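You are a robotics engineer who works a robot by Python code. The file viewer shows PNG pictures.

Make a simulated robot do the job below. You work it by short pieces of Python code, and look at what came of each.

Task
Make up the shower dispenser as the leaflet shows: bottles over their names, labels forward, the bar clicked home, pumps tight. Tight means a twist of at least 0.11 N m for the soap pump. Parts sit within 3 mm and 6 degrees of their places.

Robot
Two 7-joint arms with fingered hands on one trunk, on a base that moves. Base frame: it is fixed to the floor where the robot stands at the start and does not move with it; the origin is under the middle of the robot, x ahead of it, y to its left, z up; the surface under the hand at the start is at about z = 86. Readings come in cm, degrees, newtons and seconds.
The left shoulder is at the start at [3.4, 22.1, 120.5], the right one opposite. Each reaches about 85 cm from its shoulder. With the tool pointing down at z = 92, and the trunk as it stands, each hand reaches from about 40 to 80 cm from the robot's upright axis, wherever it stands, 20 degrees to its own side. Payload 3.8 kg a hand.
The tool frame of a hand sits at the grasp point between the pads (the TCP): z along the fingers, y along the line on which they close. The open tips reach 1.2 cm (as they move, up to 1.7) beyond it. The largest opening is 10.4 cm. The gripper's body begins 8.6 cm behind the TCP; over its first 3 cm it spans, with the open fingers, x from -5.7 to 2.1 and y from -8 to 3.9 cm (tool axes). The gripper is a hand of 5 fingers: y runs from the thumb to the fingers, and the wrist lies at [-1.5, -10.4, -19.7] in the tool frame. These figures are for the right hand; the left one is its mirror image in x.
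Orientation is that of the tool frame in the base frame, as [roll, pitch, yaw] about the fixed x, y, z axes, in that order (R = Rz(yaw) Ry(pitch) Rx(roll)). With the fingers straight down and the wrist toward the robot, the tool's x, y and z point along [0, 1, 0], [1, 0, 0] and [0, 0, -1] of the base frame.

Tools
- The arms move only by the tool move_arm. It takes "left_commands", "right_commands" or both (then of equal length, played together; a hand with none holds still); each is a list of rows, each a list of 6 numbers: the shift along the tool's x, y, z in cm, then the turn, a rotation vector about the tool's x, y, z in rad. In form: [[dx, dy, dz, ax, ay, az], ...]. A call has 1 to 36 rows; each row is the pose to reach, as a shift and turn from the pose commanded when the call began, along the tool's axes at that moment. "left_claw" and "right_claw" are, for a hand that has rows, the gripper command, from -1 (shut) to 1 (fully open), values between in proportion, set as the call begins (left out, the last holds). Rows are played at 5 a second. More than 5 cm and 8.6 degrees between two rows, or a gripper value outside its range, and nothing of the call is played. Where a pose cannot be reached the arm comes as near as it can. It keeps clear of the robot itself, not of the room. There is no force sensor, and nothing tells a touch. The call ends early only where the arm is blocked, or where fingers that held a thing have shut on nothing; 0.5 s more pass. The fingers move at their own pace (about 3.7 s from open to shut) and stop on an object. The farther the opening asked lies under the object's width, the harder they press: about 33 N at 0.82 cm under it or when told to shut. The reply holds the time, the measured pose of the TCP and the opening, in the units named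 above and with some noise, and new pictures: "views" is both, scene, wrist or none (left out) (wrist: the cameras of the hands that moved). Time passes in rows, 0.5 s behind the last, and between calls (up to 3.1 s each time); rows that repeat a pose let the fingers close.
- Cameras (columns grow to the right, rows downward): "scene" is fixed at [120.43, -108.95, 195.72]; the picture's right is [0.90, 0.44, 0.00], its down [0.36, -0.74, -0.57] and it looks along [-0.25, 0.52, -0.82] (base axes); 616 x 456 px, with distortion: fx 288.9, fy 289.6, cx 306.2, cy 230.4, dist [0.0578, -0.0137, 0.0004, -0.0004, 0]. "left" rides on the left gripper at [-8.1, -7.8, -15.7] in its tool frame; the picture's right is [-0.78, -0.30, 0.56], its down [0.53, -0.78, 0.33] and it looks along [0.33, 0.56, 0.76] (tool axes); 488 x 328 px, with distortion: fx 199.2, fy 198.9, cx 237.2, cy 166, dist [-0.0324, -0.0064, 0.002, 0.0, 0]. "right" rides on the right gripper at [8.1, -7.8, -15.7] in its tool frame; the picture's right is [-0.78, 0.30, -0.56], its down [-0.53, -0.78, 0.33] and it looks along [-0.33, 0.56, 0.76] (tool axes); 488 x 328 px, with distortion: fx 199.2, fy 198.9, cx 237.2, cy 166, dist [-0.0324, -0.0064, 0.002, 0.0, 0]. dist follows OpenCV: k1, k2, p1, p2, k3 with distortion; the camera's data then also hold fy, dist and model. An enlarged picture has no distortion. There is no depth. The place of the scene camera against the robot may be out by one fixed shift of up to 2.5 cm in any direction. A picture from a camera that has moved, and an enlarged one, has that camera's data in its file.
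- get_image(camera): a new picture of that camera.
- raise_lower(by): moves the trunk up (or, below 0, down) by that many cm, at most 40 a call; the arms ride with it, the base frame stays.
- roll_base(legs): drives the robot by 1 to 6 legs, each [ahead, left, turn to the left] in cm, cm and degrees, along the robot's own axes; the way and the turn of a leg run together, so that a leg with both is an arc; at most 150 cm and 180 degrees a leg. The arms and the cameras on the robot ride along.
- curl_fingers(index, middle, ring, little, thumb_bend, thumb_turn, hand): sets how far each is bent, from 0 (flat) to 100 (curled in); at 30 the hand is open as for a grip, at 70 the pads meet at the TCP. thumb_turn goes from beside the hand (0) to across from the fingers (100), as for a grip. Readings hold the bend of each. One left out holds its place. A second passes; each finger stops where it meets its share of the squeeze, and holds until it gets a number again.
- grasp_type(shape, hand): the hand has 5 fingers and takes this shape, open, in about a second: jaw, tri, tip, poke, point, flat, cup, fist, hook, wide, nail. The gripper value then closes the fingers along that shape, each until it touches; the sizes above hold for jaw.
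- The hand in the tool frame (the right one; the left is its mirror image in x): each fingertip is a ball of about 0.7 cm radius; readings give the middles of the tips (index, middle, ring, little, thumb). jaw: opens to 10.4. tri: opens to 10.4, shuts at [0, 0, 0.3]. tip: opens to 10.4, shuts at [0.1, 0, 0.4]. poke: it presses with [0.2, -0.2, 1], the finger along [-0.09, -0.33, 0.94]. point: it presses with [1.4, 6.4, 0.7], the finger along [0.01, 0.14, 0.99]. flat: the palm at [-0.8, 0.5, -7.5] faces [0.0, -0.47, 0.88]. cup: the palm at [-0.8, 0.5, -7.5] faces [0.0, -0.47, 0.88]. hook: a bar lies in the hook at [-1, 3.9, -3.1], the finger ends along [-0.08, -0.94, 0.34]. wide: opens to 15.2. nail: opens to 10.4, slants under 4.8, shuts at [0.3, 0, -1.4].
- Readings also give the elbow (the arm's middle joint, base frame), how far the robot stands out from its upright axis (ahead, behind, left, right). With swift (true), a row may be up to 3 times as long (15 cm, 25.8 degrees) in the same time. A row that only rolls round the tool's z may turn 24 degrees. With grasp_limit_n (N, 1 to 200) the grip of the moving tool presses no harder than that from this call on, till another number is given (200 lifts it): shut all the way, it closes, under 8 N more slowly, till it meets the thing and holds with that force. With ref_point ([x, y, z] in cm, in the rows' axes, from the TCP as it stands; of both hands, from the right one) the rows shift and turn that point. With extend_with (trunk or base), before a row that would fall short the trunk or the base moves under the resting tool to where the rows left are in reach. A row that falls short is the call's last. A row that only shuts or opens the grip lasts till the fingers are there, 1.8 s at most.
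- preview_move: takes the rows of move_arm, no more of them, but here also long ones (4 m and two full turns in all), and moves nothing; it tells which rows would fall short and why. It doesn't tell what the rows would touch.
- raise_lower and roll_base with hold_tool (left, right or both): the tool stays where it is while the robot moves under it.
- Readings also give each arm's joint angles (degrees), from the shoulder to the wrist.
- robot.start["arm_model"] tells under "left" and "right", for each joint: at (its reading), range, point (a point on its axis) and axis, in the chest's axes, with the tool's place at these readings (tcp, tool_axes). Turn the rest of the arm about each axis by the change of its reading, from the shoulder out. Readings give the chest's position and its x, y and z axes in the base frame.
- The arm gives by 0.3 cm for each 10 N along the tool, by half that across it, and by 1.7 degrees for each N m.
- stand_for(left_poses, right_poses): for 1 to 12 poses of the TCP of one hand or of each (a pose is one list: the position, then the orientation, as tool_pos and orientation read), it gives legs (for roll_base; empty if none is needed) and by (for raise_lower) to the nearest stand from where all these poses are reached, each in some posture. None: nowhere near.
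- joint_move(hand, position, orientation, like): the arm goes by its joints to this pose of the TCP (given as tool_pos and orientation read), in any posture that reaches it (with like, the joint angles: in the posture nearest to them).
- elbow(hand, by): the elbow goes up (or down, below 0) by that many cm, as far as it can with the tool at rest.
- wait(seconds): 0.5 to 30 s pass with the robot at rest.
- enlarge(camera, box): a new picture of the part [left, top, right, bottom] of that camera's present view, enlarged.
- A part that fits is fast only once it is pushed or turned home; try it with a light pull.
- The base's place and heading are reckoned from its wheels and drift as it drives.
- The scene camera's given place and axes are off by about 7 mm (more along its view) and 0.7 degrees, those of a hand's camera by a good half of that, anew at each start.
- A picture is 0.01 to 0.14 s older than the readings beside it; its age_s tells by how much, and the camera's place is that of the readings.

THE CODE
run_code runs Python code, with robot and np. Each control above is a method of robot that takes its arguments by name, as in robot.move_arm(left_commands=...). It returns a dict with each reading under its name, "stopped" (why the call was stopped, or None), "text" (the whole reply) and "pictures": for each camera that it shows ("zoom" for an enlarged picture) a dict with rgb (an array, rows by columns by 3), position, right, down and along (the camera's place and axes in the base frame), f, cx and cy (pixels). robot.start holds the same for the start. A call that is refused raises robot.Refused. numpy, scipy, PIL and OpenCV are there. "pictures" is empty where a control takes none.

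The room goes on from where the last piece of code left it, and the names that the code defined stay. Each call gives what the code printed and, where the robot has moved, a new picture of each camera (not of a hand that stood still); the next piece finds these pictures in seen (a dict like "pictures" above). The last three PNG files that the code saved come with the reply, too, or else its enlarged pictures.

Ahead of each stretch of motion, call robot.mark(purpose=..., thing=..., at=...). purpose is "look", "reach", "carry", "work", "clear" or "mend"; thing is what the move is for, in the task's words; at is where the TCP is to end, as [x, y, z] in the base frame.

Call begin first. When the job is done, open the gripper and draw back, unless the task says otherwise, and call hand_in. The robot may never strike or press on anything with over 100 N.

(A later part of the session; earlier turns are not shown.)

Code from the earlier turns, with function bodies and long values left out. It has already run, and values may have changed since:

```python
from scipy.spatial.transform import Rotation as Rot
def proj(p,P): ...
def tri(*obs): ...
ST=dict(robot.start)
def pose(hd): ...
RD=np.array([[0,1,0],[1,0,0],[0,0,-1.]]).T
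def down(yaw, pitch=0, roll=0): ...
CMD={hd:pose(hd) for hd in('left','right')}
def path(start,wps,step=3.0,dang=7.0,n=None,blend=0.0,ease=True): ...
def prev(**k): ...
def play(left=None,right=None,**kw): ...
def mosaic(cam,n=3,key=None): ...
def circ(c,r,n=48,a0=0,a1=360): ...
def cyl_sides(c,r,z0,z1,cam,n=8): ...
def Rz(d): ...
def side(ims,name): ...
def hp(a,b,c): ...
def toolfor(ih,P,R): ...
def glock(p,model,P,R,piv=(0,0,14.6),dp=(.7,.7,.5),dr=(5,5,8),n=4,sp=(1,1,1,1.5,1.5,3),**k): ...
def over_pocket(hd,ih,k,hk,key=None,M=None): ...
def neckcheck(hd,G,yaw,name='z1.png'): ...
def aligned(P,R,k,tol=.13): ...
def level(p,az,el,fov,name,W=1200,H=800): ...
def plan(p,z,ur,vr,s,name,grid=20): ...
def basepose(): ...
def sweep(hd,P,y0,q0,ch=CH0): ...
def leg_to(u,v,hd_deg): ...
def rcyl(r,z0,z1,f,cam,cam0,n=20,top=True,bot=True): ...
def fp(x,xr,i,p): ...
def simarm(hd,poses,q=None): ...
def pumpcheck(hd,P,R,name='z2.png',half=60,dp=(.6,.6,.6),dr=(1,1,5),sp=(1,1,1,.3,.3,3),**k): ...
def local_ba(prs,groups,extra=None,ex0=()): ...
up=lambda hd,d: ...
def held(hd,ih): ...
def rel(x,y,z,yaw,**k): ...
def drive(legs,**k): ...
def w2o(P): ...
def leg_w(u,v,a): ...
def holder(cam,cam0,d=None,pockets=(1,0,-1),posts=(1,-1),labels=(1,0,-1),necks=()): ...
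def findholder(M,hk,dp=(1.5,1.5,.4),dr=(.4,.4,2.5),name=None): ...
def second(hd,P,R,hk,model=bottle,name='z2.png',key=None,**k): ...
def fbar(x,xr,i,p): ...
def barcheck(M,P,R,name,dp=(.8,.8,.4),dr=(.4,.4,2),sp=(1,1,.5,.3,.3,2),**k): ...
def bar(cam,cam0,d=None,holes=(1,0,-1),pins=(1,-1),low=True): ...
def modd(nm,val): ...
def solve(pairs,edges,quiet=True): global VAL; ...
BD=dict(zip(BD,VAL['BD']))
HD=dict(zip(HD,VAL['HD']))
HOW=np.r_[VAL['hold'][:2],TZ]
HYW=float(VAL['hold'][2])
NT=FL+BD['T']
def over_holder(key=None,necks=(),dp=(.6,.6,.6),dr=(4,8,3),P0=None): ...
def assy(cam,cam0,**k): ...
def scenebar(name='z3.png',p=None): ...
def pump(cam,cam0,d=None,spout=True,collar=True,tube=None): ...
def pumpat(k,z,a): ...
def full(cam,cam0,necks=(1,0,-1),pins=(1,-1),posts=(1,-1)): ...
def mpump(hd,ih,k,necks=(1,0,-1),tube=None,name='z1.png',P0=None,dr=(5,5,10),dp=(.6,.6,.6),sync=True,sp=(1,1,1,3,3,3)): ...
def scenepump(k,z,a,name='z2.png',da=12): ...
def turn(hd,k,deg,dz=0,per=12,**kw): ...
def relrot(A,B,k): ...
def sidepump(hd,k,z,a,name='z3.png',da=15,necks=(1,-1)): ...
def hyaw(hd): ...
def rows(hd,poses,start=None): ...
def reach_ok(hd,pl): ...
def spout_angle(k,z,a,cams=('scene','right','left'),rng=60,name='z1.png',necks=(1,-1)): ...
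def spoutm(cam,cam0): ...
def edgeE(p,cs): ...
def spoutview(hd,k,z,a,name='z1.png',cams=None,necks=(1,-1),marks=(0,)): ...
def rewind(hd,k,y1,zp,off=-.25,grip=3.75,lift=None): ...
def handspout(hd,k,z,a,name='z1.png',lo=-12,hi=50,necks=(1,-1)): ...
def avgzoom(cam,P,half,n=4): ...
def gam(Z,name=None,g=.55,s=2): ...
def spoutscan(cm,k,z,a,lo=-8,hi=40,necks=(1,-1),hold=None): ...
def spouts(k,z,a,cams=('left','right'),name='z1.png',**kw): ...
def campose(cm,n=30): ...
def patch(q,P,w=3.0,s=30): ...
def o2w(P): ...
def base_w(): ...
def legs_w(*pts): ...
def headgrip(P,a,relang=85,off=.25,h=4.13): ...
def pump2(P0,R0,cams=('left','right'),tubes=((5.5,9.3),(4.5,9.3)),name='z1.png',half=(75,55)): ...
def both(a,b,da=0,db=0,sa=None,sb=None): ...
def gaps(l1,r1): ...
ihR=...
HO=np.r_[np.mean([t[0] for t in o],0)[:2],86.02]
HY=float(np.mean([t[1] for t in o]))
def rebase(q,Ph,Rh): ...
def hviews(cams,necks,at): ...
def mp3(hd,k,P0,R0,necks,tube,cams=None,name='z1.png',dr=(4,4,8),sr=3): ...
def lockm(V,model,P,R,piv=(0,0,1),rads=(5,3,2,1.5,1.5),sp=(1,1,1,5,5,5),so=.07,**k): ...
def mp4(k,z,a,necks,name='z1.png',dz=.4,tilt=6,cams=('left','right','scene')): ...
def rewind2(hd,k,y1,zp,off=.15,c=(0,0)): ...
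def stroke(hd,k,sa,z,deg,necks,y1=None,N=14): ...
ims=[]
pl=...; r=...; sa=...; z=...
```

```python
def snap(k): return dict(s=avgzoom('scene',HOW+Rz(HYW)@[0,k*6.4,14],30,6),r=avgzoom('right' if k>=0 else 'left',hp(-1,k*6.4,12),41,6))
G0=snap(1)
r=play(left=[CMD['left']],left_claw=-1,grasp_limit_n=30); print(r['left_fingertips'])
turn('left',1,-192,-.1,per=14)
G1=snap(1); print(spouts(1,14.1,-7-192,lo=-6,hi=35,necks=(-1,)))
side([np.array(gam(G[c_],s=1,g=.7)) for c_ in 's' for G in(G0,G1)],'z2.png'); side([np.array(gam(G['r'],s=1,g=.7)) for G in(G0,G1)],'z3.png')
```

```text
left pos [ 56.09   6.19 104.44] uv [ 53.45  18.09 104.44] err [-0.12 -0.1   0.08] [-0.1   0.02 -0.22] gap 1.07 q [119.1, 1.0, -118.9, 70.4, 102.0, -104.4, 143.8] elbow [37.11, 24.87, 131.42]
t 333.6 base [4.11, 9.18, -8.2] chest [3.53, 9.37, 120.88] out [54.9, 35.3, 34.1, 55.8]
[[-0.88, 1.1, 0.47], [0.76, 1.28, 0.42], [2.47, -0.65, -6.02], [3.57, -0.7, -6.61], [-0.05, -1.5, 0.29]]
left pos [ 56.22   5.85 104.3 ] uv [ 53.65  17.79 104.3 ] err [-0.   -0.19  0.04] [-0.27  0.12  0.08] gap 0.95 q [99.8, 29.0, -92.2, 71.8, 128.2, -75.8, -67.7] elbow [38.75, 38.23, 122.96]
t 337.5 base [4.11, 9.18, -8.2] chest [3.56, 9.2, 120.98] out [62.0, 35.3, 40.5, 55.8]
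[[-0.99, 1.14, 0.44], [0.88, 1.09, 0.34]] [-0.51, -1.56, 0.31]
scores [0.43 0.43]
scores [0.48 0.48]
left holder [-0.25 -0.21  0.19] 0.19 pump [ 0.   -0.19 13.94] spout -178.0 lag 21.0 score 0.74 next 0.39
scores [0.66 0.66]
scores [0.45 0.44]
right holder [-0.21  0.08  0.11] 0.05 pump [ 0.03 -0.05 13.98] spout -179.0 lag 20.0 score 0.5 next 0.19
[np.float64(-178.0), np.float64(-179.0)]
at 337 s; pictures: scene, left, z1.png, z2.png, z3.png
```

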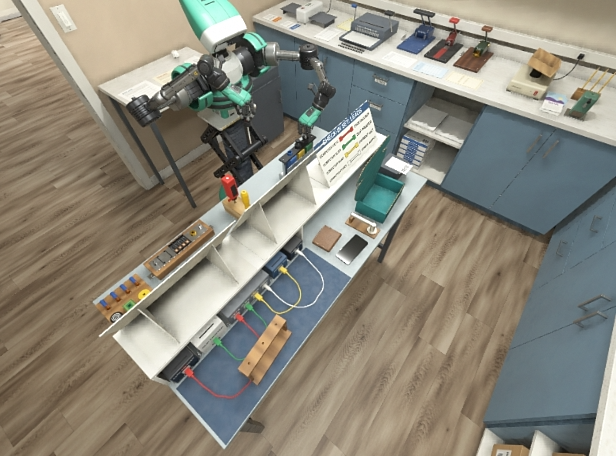

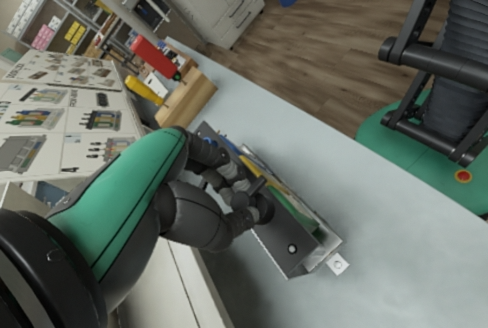

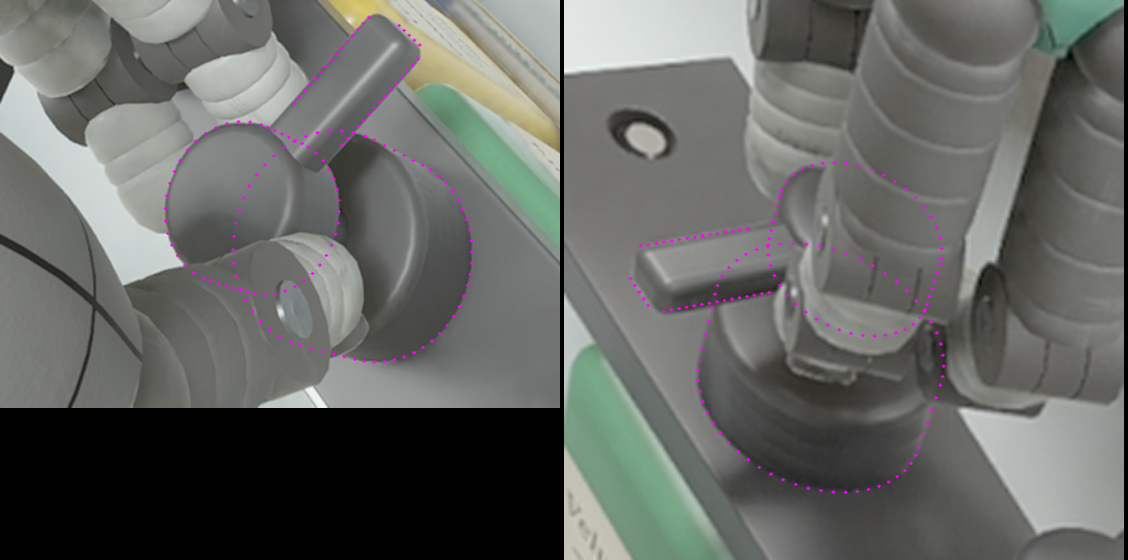

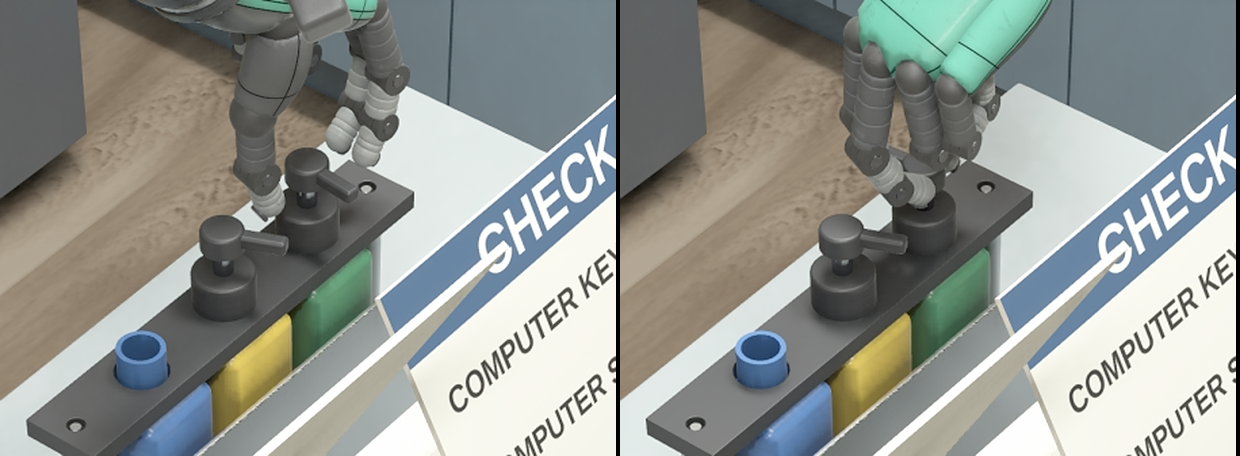

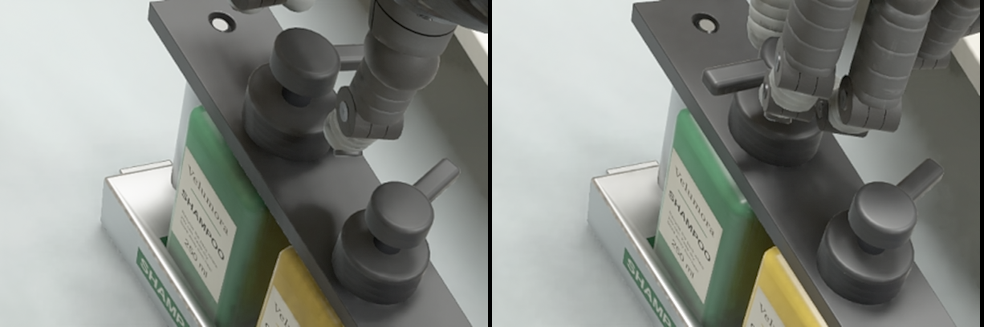

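```python
turn('left',1,-11,0); print(spouts(1,14.05,-180,lo=-15,hi=10,necks=(-1,),name='z2.png'))
def letgo(hd,k):
    A=mosaic(hd,4); c0=campose(hd,1); q0=np.array(ST[hd+'_joint angles'])
    r=play(**{hd:[CMD[hd]],hd+'_claw':-.15}); print(r[hd+'_fingertips'])
    B=mosaic(hd,4); c1=campose(hd,1); print('readings',np.degrees(Rot.from_matrix(c1[1]@c0[1].T).as_rotvec()),np.array(ST[hd+'_joint angles'])-q0); return relrot(A,B,k)
x=letgo('left',1); print(spouts(1,14.05,-180,lo=-15,hi=10,necks=(-1,)))
```

```text
left pos [ 56.07   6.03 104.32] uv [ 53.47  17.93 104.32] err [-0.13 -0.01  0.06] [-0.33  0.23 -0.02] gap 1.07 q [98.4, 24.7, -90.3, 64.7, 129.2, -84.5, -78.5] elbow [39.21, 36.08, 122.72]
t 338.3 base [4.11, 9.18, -8.2] chest [3.6, 9.2, 120.97] out [64.0, 35.3, 38.3, 55.8]
[[-0.9, 1.24, 0.41], [1.27, 0.94, 0.36]] [-0.01, -1.39, 0.19]
scores [0.4 0.4]
scores [0.52 0.52]
left holder [-0.   -0.21  0.3 ] -0.04 pump [ 0.13 -0.22 13.87] spout -193.5 lag -13.5 score 0.83 next 0.35
scores [0.71 0.71]
scores [0.5 0.5]
right holder [-0.2   0.09  0.02] -0.04 pump [ 0.12 -0.19 14.11] spout -192.5 lag -12.5 score 0.39 next 0.31
[np.float64(-193.5), np.float64(-192.5)]
left pos [ 56.03   5.87 104.46] uv [ 53.46  17.76 104.46] err [-0.17 -0.17  0.2 ] [-0.34 -0.13 -0.12] gap 4.54 q [98.7, 24.4, -90.4, 64.7, 128.9, -84.4, -78.4] elbow [39.44, 35.98, 122.53]
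t 340.0 base [4.11, 9.18, -8.2] chest [3.6, 9.19, 120.97] out [63.9, 35.3, 38.2, 55.8]
[[-0.86, 2.82, 0.37], [0.93, 2.92, 0.38], [2.44, -0.73, -5.71], [3.58, -0.79, -6.19], [-0.02, -2.99, 0.29]]
readings [ 0.2  -0.48 -0.07] [ 0.3 -0.3 -0.1  0.  -0.3  0.1  0.1]
n 1162 med 0.61 shift [ 0.1  -0.15  0.1 ] rot deg [0.317, -0.372, -0.121] twist Nm ~ 0.071
scores [0.43 0.42]
scores [0.62 0.62]
left holder [ 0.12 -0.28  0.14] 0.26 pump [ 0.05  0.01 14.01] spout -193.0 lag -13.0 score 0.68 next 0.21
scores [0.69 0.69]
scores [0.5 0.5]
right holder [-0.17  0.09 -0.04] 0.09 pump [ 0.15  0.14 13.9 ] spout -194.0 lag -14.0 score 0.48 next 0.26
[np.float64(-193.0), np.float64(-194.0)]
at 340 s; pictures: scene, left, z2.png, z1.png
```

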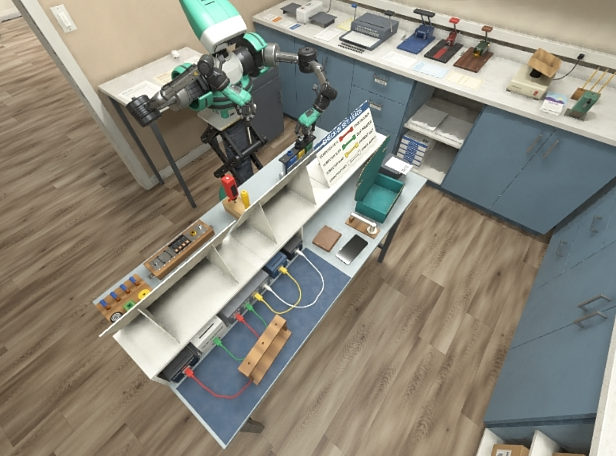

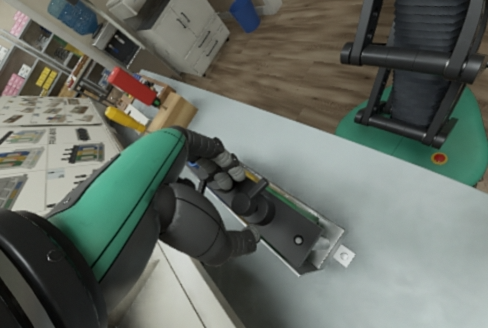

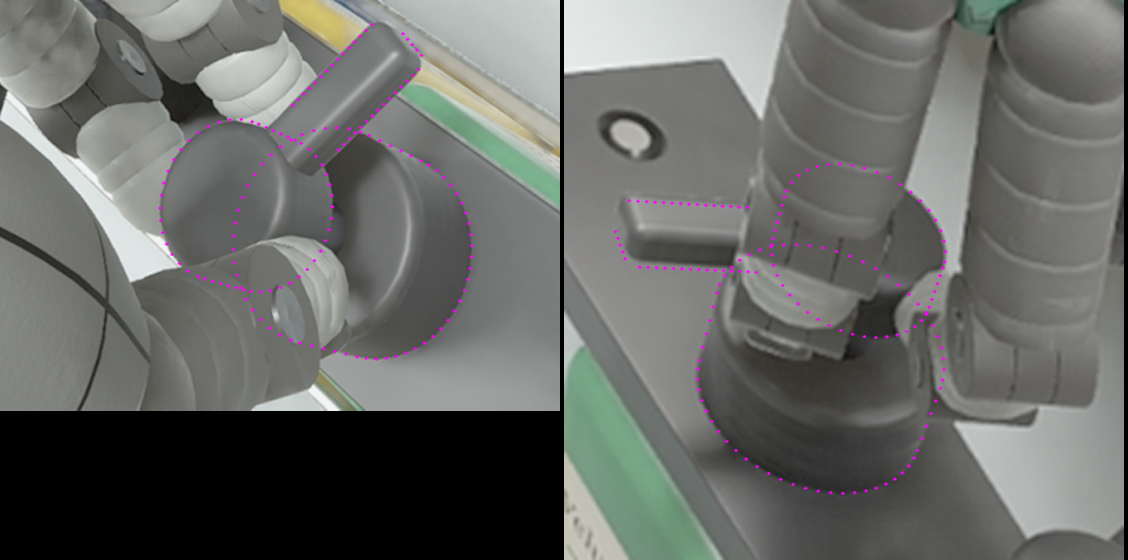

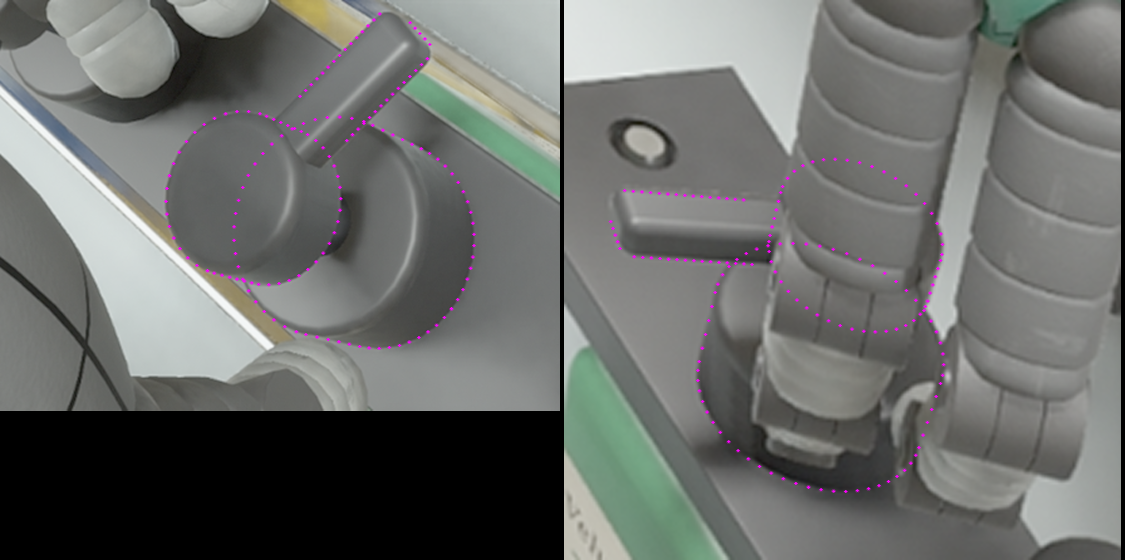

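```python
CMD['left']=(pose('left')[0]-np.array([-.05,-.2,.15]),CMD['left'][1])
pl=rewind2('left',1,28,14.08,off=0,c=(.03,.08))
if reach_ok('left',pl):
    r=play(left=pl,left_claw=-.3); print(r['left_fingertips'])
    print(spouts(1,14.05,167,lo=-10,hi=10,necks=(-1,),name='z2.png'))
    turn('left',1,-30,0,per=9)
    print(spouts(1,14.05,160,lo=-12,hi=12,necks=(-1,),cams=('left','right','scene')))
```

```text
every row is in reach
left pos [ 56.45   6.2  104.2 ] uv [ 53.8   18.18 104.2 ] err [ 0.18 -0.04  0.  ] [-0.15 -0.16  0.18] gap 3.54 q [126.3, 17.9, -119.5, 100.0, 80.5, -77.3, 108.8] elbow [36.32, 33.77, 134.43]
t 343.0 base [4.11, 9.18, -8.2] chest [3.58, 9.39, 121.03] out [57.6, 35.3, 35.5, 55.8]
[[-0.88, 2.48, 0.45], [0.95, 2.6, 0.44], [2.54, -0.7, -5.47], [3.68, -0.73, -6.14], [-0.05, -2.59, 0.31]]
scores [0.47 0.47]
scores [0.57 0.55]
left holder [-0.07 -0.25  0.05] 0.17 pump [ 0.02 -0.01 14.19] spout 165.0 lag -2.0 score 0.2 next 0.1
scores [0.69 0.69]
scores [0.52 0.52]
right holder [-0.16  0.1  -0.05] 0.11 pump [ 0.08  0.07 14.03] spout 165.5 lag -1.5 score 0.39 next 0.28
[np.float64(165.0), np.float64(165.5)]
left pos [ 56.33   5.99 104.35] uv [ 53.73  17.95 104.35] err [ 0.03 -0.22  0.15] [ 0.08 -0.12 -0.32] gap 3.57 q [127.3, 28.2, -120.1, 106.9, 75.4, -59.7, 82.0] elbow [35.45, 39.01, 133.92]
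t 344.3 base [4.11, 9.17, -8.2] chest [3.66, 9.32, 120.99] out [58.4, 35.3, 40.8, 55.8]
[[-0.88, 2.48, 0.45], [0.95, 2.6, 0.44]] [-0.26, -2.54, 0.27]
scores [0.41 0.4 ]
scores [0.62 0.61]
left holder [-0.04 -0.07 -0.06] 0.17 pump [ 0.02  0.2  14.23] spout 163.0 lag 3.0 score 0.16 next 0.08
scores [0.64 0.64]
scores [0.65 0.65]
right holder [-0.02  0.01  0.02] -0.0 pump [ 0.06  0.24 14.07] spout 149.0 lag -11.0 score 0.36 next 0.35
scores [0.65 0.64]
scene holder [ 9.89 -3.98  0.12] -4.95 pump [ 0.03  0.27 14.05] spout 165.0 lag 5.0 score 0.69 next 0.25
[np.float64(163.0), np.float64(149.0), np.float64(165.0)]
at 344 s; pictures: scene, left, z2.png, z1.png
```

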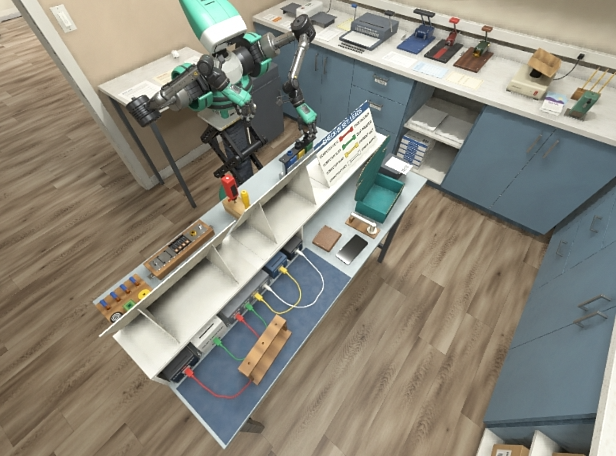

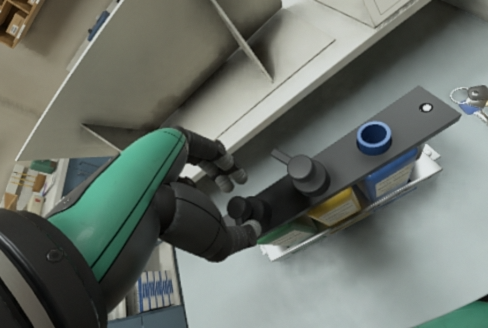

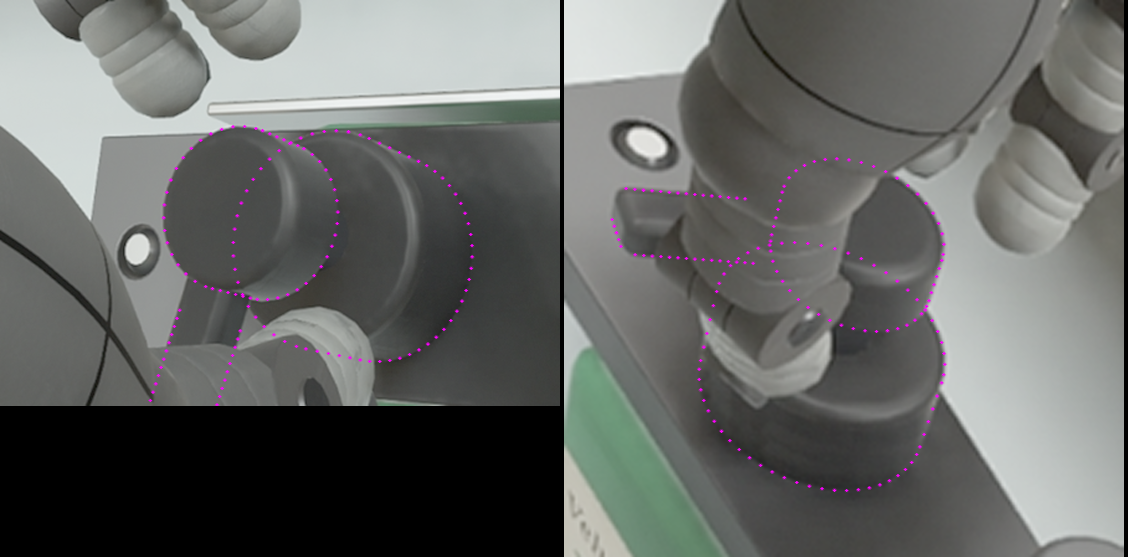

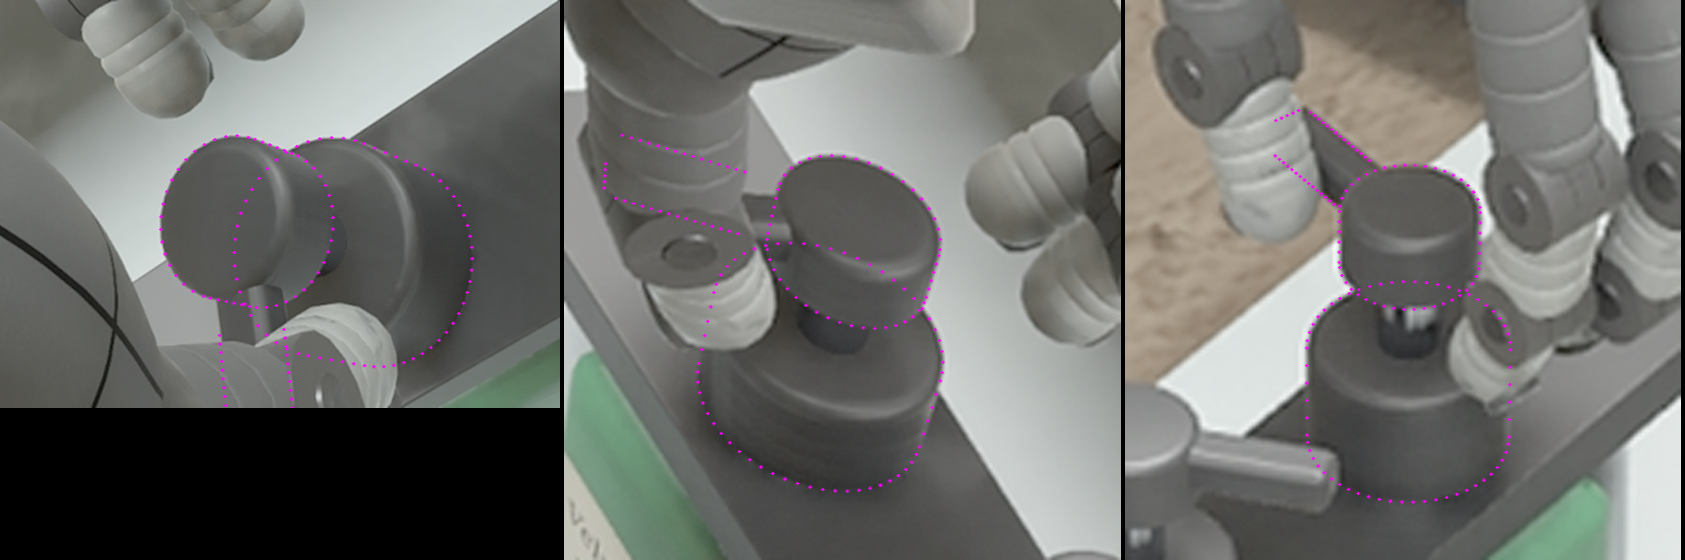

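```python
turn('left',1,-8,0); print(spouts(1,14.05,160,lo=-8,hi=10,necks=(-1,),cams=('left','scene'),name='z2.png'))
def letgo(hd,k,claw=-.15):
    A=mosaic(hd,4); c0=campose(hd,1); q0=np.array(ST[hd+'_joint angles'])
    r=play(**{hd:[CMD[hd]],hd+'_claw':claw}); print(r[hd+'_fingertips'])
    B=mosaic(hd,4); c1=campose(hd,1); print('readings',np.degrees(Rot.from_matrix(c1[1]@c0[1].T).as_rotvec()),np.array(ST[hd+'_joint angles'])-q0); return relrot(A,B,k)
if ST['left_fingertips'][4][0]<-.4:
    x=letgo('left',1,.3); print(spouts(1,14.05,160,lo=-8,hi=10,necks=(-1,),cams=('left','scene')))
```

```text
left pos [ 56.3    5.84 104.35] uv [ 53.73  17.79 104.35] err [-0.01 -0.36  0.15] [ 0.1  -0.35 -0.42] gap 3.4 q [126.4, 30.9, -119.5, 107.6, 75.6, -55.4, 73.4] elbow [35.32, 39.88, 133.28]
t 345.2 base [4.1, 9.17, -8.2] chest [3.56, 9.27, 120.83] out [58.4, 35.3, 42.0, 55.9]
[[-0.88, 2.48, 0.45], [0.95, 2.6, 0.44]] [-0.32, -2.57, 0.37]
scores [0.47 0.47]
scores [0.57 0.57]
left holder [-0.01 -0.19  0.08] 0.08 pump [ 0.04  0.19 14.13] spout 161.5 lag 1.5 score 0.14 next 0.1
scores [0.59 0.58]
scene holder [ 9.89 -3.98  0.12] -4.95 pump [ 0.12  0.2  14.15] spout 166.0 lag 6.0 score 0.73 next 0.28
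[np.float64(161.5), np.float64(166.0)]
at 345 s; pictures: scene, left, z2.png
```

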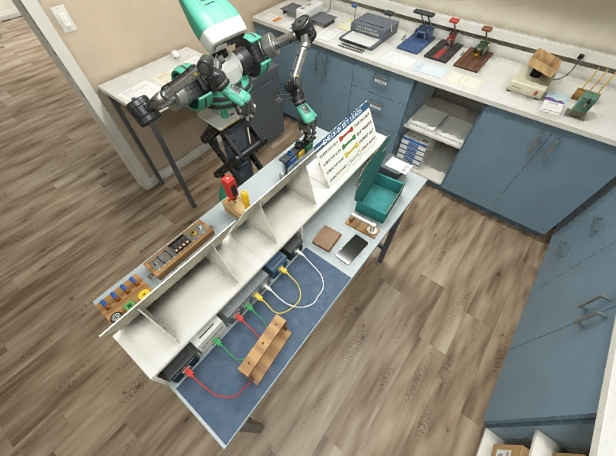

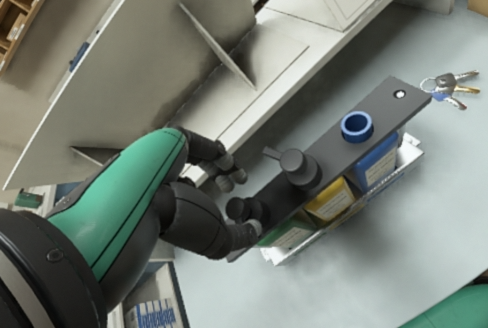

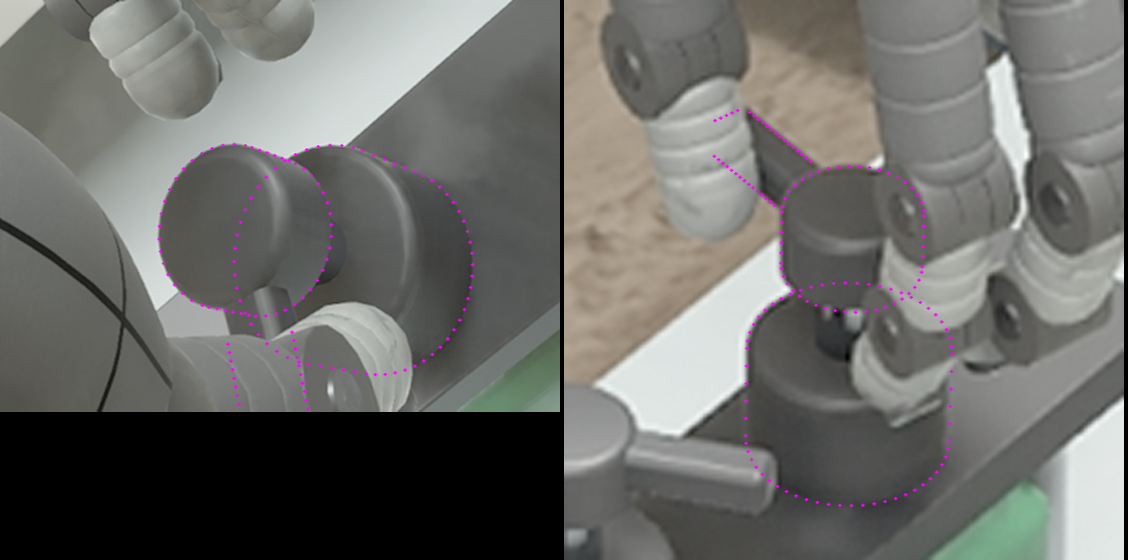

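```python
x=letgo('left',1,.3); print(spouts(1,14.05,160,lo=-8,hi=12,necks=(-1,),cams=('left','scene')))
```

```text
left pos [ 56.42   6.05 104.25] uv [ 53.8   18.02 104.25] err [ 0.11 -0.15  0.05] [ 0.35 -0.22 -0.12] gap 7.01 q [126.4, 31.1, -119.6, 107.6, 75.6, -55.4, 73.2] elbow [35.3, 40.36, 133.08]
t 346.4 base [4.11, 9.18, -8.2] chest [3.58, 9.23, 120.83] out [59.4, 35.3, 42.2, 55.9]
[[-1.0, 4.17, 0.42], [1.0, 4.01, 0.37], [2.54, -0.7, -5.47], [3.68, -0.73, -6.14], [0.08, -4.3, 0.25]]
readings [0.2  0.05 0.11] [ 0.   0.2 -0.1  0.   0.   0.  -0.2]
n 346 med 0.52 shift [ 0.12  0.36 -0.08] rot deg [0.056, 0.088, 0.198] twist Nm ~ -0.116
scores [0.47 0.47]
scores [0.65 0.65]
left holder [ 0.02 -0.2   0.21] -0.07 pump [ 0.07  0.12 14.11] spout 165.5 lag 5.5 score 0.58 next 0.12
scores [0.68 0.68]
scene holder [ 9.89 -3.98  0.12] -4.95 pump [ 0.11  0.19 14.13] spout 164.5 lag 4.5 score 0.86 next 0.24
[np.float64(165.5), np.float64(164.5)]
at 346 s; pictures: scene, left, z1.png
```

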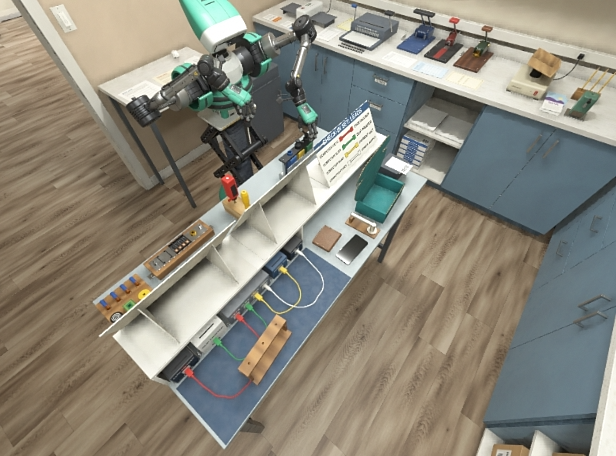

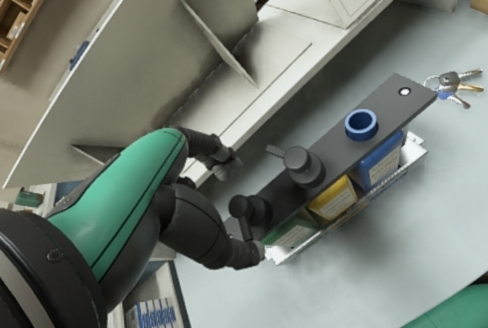

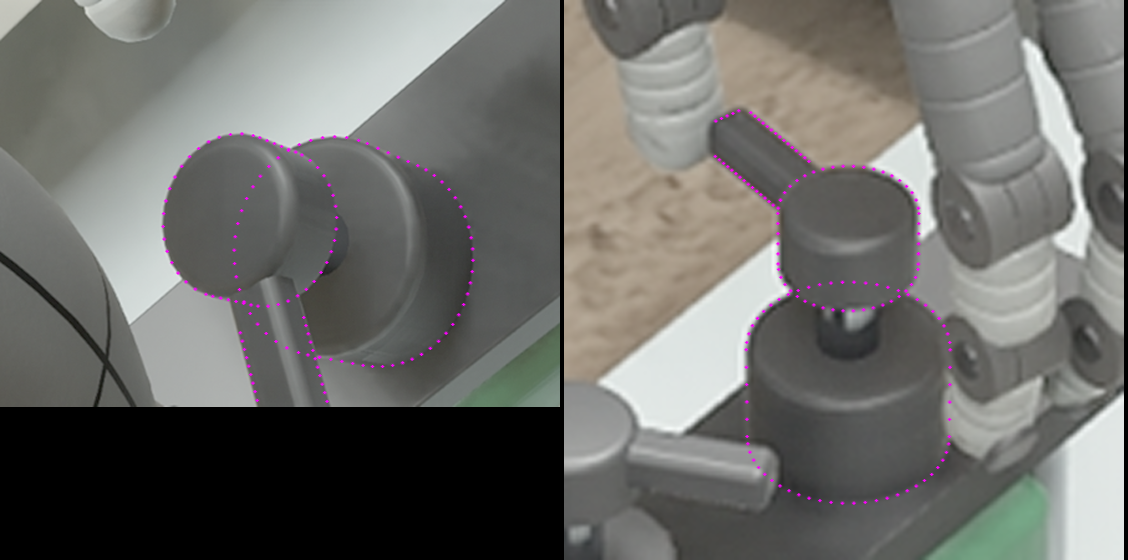

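```python
CMD['left']=(pose('left')[0]-np.array([.0,-.19,.12]),CMD['left'][1])
def lever(hd,k,a,side_,z,c=(0,0),r=2.55,yf=2.5):
    E=Rz(HY+a); return hp(c[0],k*HD['pitch']+c[1],z+4.15)+E@[r-yf,side_+.88,0],down(HY+a)
g0=lever('left',0,23,1.75,14.1,(-.15,-.05)); g1=lever('left',0,23,.42,14.1,(-.15,-.05))
pl=path(CMD['left'],[up('left',2.8),(g0[0]+[0,0,2.8],g0[1]),g0],step=1.5,dang=6.5,blend=1)
if reach_ok('left',pl+[g1]):
    robot.mark(purpose='work',thing='soap pump on the middle bottle',at=[float(v) for v in g1[0]])
    r=play(left=pl,left_claw=-.3); print(r['left_fingertips'])
    print(spouts(0,14.1,22,lo=-8,hi=8,necks=(-1,),cams=('left','right','scene')))
```

```text
every row is in reach
left pos [ 54.57   2.09 104.34] uv [ 52.85  13.76 104.34] err [-0.01 -0.25  0.07] [ 0.04  0.22 -0.22] gap 3.61 q [127.4, 12.6, -118.5, 98.8, 82.7, -75.6, 107.4] elbow [35.92, 30.95, 135.03]
t 349.1 base [4.11, 9.18, -8.2] chest [3.58, 9.27, 120.79] out [56.5, 35.3, 34.1, 55.8]
[[-0.95, 2.4, 0.35], [0.93, 2.55, 0.39], [2.54, -0.7, -5.47], [3.64, -0.83, -6.23], [0.07, -2.61, 0.29]]
scores [0.43 0.4 ]
scores [0.65 0.65]
left holder [-0.1  -0.05  0.25] 0.04 pump [-0.07 -0.14 14.1 ] spout 23.5 lag 1.5 score 0.93 next 0.15
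scores [0.6 0.6]
scores [0.75 0.75]
right holder [-0.13 -0.18  0.09] -0.1 pump [ 0.06 -0.04 13.87] spout 24.0 lag 2.0 score 0.9 next 0.28
scores [0.77 0.77]
scene holder [ 9.89 -3.98  0.12] -4.95 pump [-0.27  0.22 13.79] spout 25.0 lag 3.0 score 0.83 next 0.27
[np.float64(23.5), np.float64(24.0), np.float64(25.0)]
at 349 s; pictures: scene, left, z1.png
```

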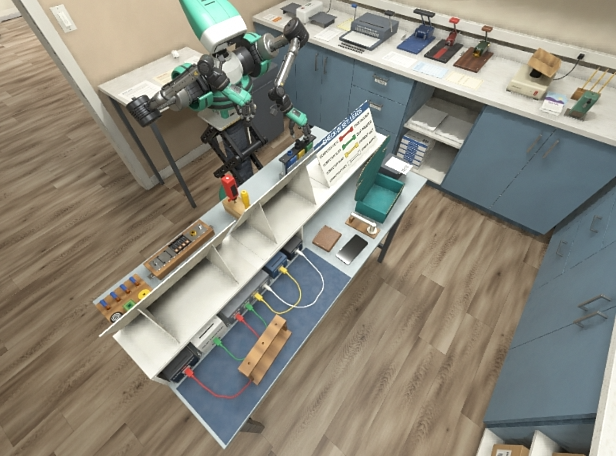

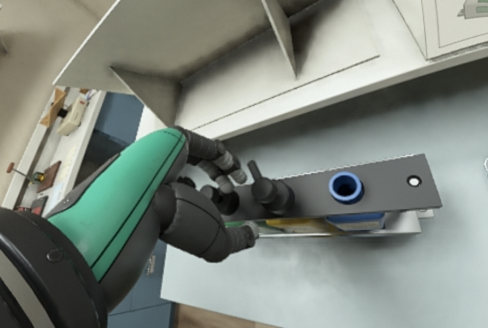

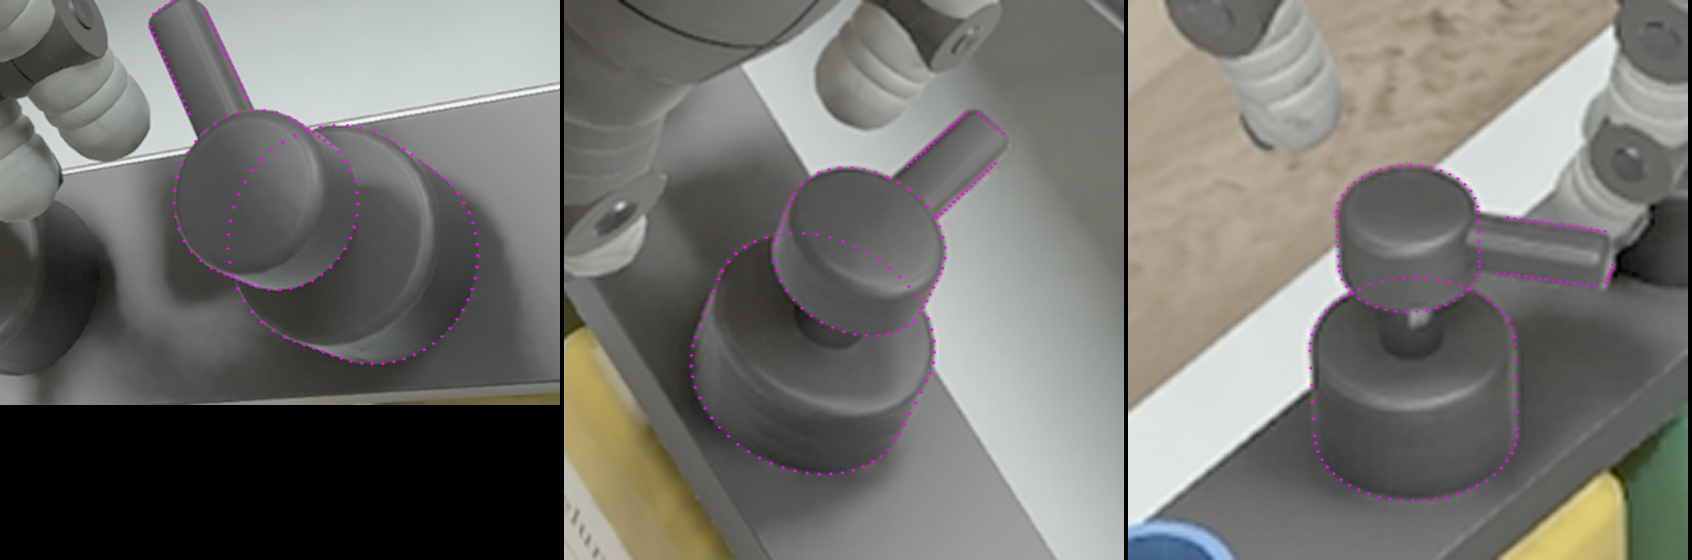

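```python
p0=pose('left')[0].copy(); Zf0=avgzoom('left',CMD['left'][0]+CMD['left'][1]@[-1,2,0],35,2)
r=play(left=path(CMD['left'],[g1],n=4)); print(r['left_fingertips'],'moved',g1[1].T@(pose('left')[0]-p0),'asked',g1[1].T@(g1[0]-g0[0]))
Zf1=avgzoom('left',pose('left')[0]+g0[0]-p0+CMD['left'][1]@[-1,2,0],35,2); side([np.array(gam(t,s=1,g=.7)) for t in(Zf0,Zf1)],'z2.png')
print(spouts(0,14.1,16,lo=-10,hi=12,necks=(-1,),cams=('left','right','scene')))
```

```text
left pos [ 54.74   1.11 104.31] uv [ 53.22  12.84 104.31] err [-0.19  0.05  0.04] [0.07 0.12 0.08] gap 3.62 q [124.1, 11.5, -115.5, 95.8, 80.9, -78.2, 106.7] elbow [36.46, 30.24, 133.6]
t 350.4 base [4.1, 9.19, -8.2] chest [3.72, 9.33, 120.9] out [57.0, 35.3, 34.1, 55.7]
[[-0.73, 2.49, 0.39], [0.93, 2.55, 0.39], [2.54, -0.7, -5.47], [3.64, -0.83, -6.23], [0.07, -2.61, 0.29]] moved [-0.99 -0.1   0.03] asked [-1.33  0.    0.  ]
scores [0.4 0.4]
scores [0.66 0.66]
left holder [ 0.14 -0.23  0.18] -0.08 pump [ 0.05 -0.18 14.04] spout 22.5 lag 6.5 score 0.75 next 0.13
scores [0.6 0.6]
scores [0.69 0.69]
right holder [-0.19 -0.12  0.05] -0.08 pump [ 0.2  -0.1  13.84] spout 23.0 lag 7.0 score 0.68 next 0.18
scores [0.77 0.77]
scene holder [ 9.89 -3.98  0.12] -4.95 pump [-0.09  0.01 13.91] spout 23.0 lag 7.0 score 0.77 next 0.41
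[np.float64(22.5), np.float64(23.0), np.float64(23.0)]
at 350 s; pictures: scene, left, z2.png, z1.png
```

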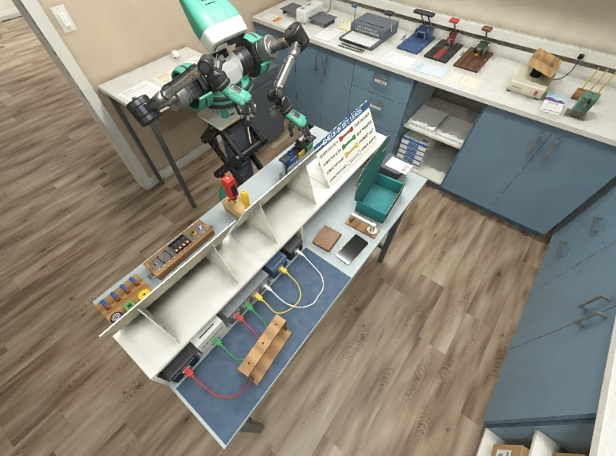

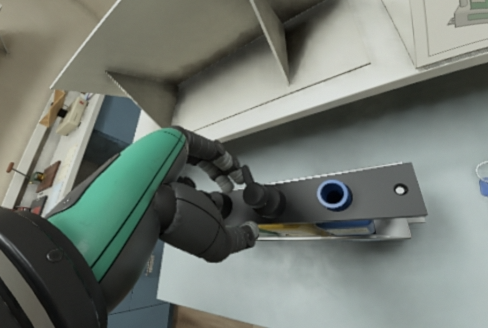

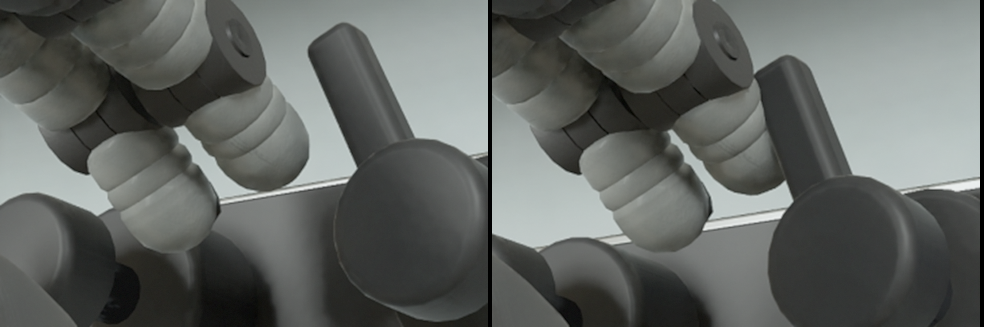

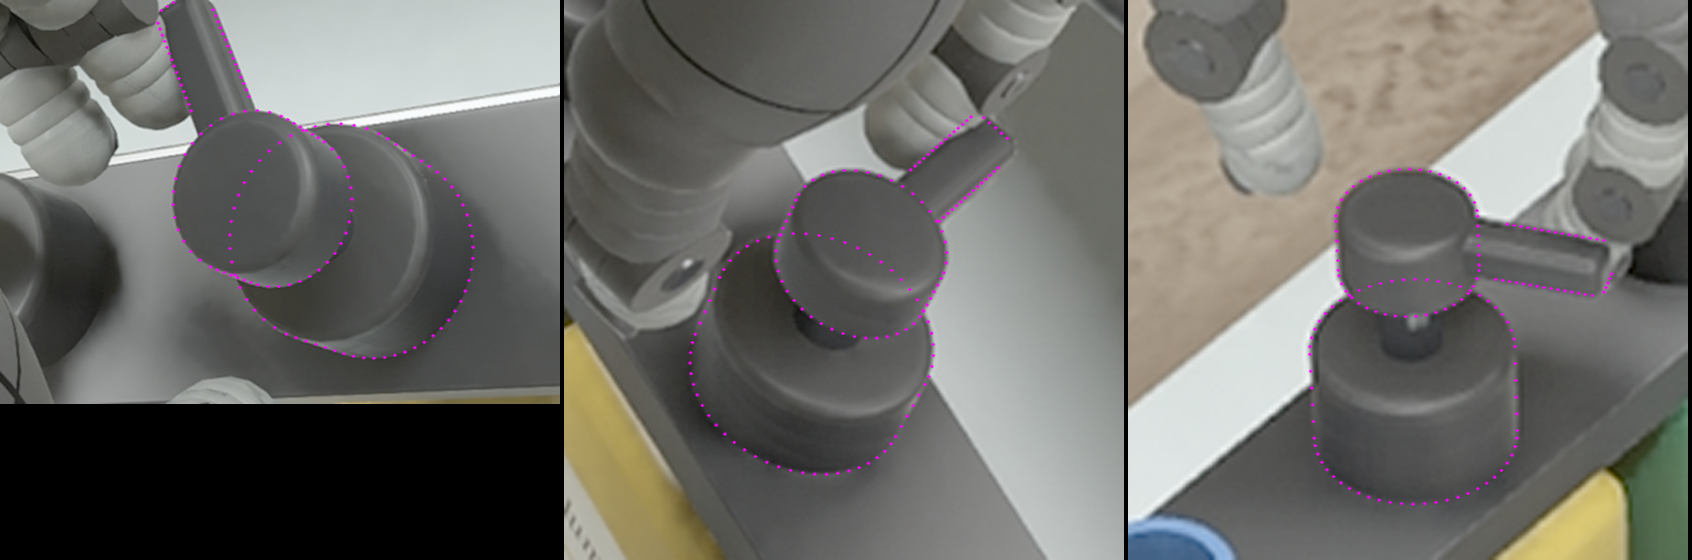

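```python
def neckm(cam,cam0): return [circ([0,0,0],BD['R'],40),circ([0,0,0],BD['ri'],40)]+cyl_sides([0,0],BD['R'],-1.3,-.2,cam,8)
def findneck(k,cams=('left','right','scene')):
    o=hp(0,k*HD['pitch'],NT); obs=[]
    for q in hviews(cams,(),(0,k*6.4,16)):
        P,R=glock(q,neckm,o,Rz(HY),piv=(0,0,0),dp=(.3,.3,.02),dr=(.1,.1,.1),sp=(.3,.3,.02,.1,.1,.1),n=2); print(q['cam'],'neck',Rz(HY).T@(P-o)); obs.append((q,proj(q,P)[0]))
    X,e=tri(*obs); print('neck',Rz(HY).T@(X-o),e); return Rz(HY).T@(X-o)
nb0=findneck(-1)
T,RT=CMD['left']; parkL=rel(43,22,116,-35)
a=toolfor(ihR,hp(nb0[0],-HD['pitch']+nb0[1],NT+10.8),Rz(HY+180))
l1,r1=both([(T+RT@[.5,0,0],RT)]+path((T+RT@[.5,0,0],RT),[(T+RT@[1.1,0,-.6],RT),(T+RT@[1.2,0,-5],RT),parkL],step=2.6,blend=1.2),path(CMD['right'],[(a[0]+[0,0,3],a[1]),a],step=2.6,blend=2.5),0,5); gaps(l1,r1)
if prev(left=l1,right=r1)['text'].startswith('every'):
    robot.mark(purpose='carry',thing='soap pump for the blue body wash bottle',at=[float(v) for v in hp(0,-6.4,18.7)])
    r=play(left=l1,right=r1); print(r['right_fingertips'])
    P,R=mp3('right',-1,*held('right',ihR),(),(3.5,9.3)); nb1=findneck(-1)
```

```text
scores [0.43 0.42]
left holder off [-0.09 -0.14  0.25]
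scores [0.64 0.64]
right holder off [-0.11 -0.09  0.14]
scores [0.72]
scene holder off [ 9.93 -4.    0.12]
scores [0.88 0.87]
left neck [-0.03  0.06 -0.21]
scores [0.87 0.87]
right neck [-0.14 -0.02 -0.02]
scores [0.76 0.75]
scene neck [ 0.12 -0.08  0.01]
neck [-0.03  0.06 -0.18] [0.01, 0.03, 0.03]
18 min TCP dist 29.20054542372888 cam dist 22.561127516672812 wrist dist 32.100522627467114
every row is in reach
left fingertips at the last pose, as now bent (base frame): [[51.0, 22.4, 115.6], [52.2, 23.6, 115.6], [51.0, 27.0, 121.5], [51.7, 27.9, 122.2], [47.9, 26.5, 115.7]]
right fingertips at the last pose, as now bent (base frame): [[54.0, -5.1, 116.4], [55.8, -5.5, 116.4], [57.1, -7.6, 123.3], [58.3, -7.8, 123.7], [54.5, -8.1, 116.4]]
left pos [ 49.83  24.65 116.08] uv [ 43.37  34.78 116.08] err [ 0.03 -0.18  0.08] [-0.22  0.21  0.1 ] gap 3.71 q [136.9, 75.5, -108.3, 120.5, 103.8, -67.9, 11.5] elbow [22.27, 56.67, 126.56]
right pos [ 54.72  -6.51 116.62] uv [ 54.84   5.39 116.62] err [ 0.05 -0.03 -0.08] [ 0.22  0.04 -0.26] gap 1.16 q [107.1, 37.5, -83.1, 75.5, 126.0, -80.1, -48.9] elbow [26.42, -31.62, 126.6]
t 355.1 base [4.11, 9.18, -8.2] chest [3.64, 9.44, 120.97] out [58.9, 35.3, 56.7, 44.6]
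[[0.9, 1.24, 0.43], [-0.88, 1.15, 0.4], [-2.49, -0.55, -6.6], [-3.65, -0.55, -7.0], [-0.07, -1.6, 0.26]]
scores [0.5  0.47]
right holder off [-0.05  0.06  0.08]
scores [0.73 0.73]
left holder off [-0.06 -0.15  0.24]
scores [0.75]
scene holder off [ 9.85 -3.84 -0.  ]
scores [0.58 0.58 0.58]
right [ 0.01  0.19 26.41] axis [ 0.06 -1.17] spout 178.1
scores [0.28 0.28 0.27]
left [ 0.09  0.18 26.38] axis [ 1.57 -3.15] spout 174.9
scores [0.7  0.7  0.69]
scene [-0.15  0.37 26.34] axis [ 0.14 -1.2 ] spout 176.7
=> collar [ 0.01  0.22 26.45] [0.04, 0.05, 0.04] axis [ 0.13 -1.11] res [-0.01 -0.06 -0.05] tip [-0.01  0.41 16.75] spout 176.7
scores [0.73 0.73]
left holder off [-0.06 -0.15  0.24]
scores [0.46 0.46]
right holder off [-0.04  0.06  0.02]
scores [0.74]
scene holder off [ 9.82 -3.79 -0.05]
scores [0.78 0.78]
left neck [-0.13  0.27 -0.02]
scores [0.84 0.84]
right neck [-0.07  0.04 -0.01]
scores [0.5  0.49]
scene neck [ 0.13 -0.12  0.02]
neck [-0.03  0.09 -0.2 ] [0.01, 0.01, 0.02]
at 355 s; pictures: scene, right, left, z1.png
```

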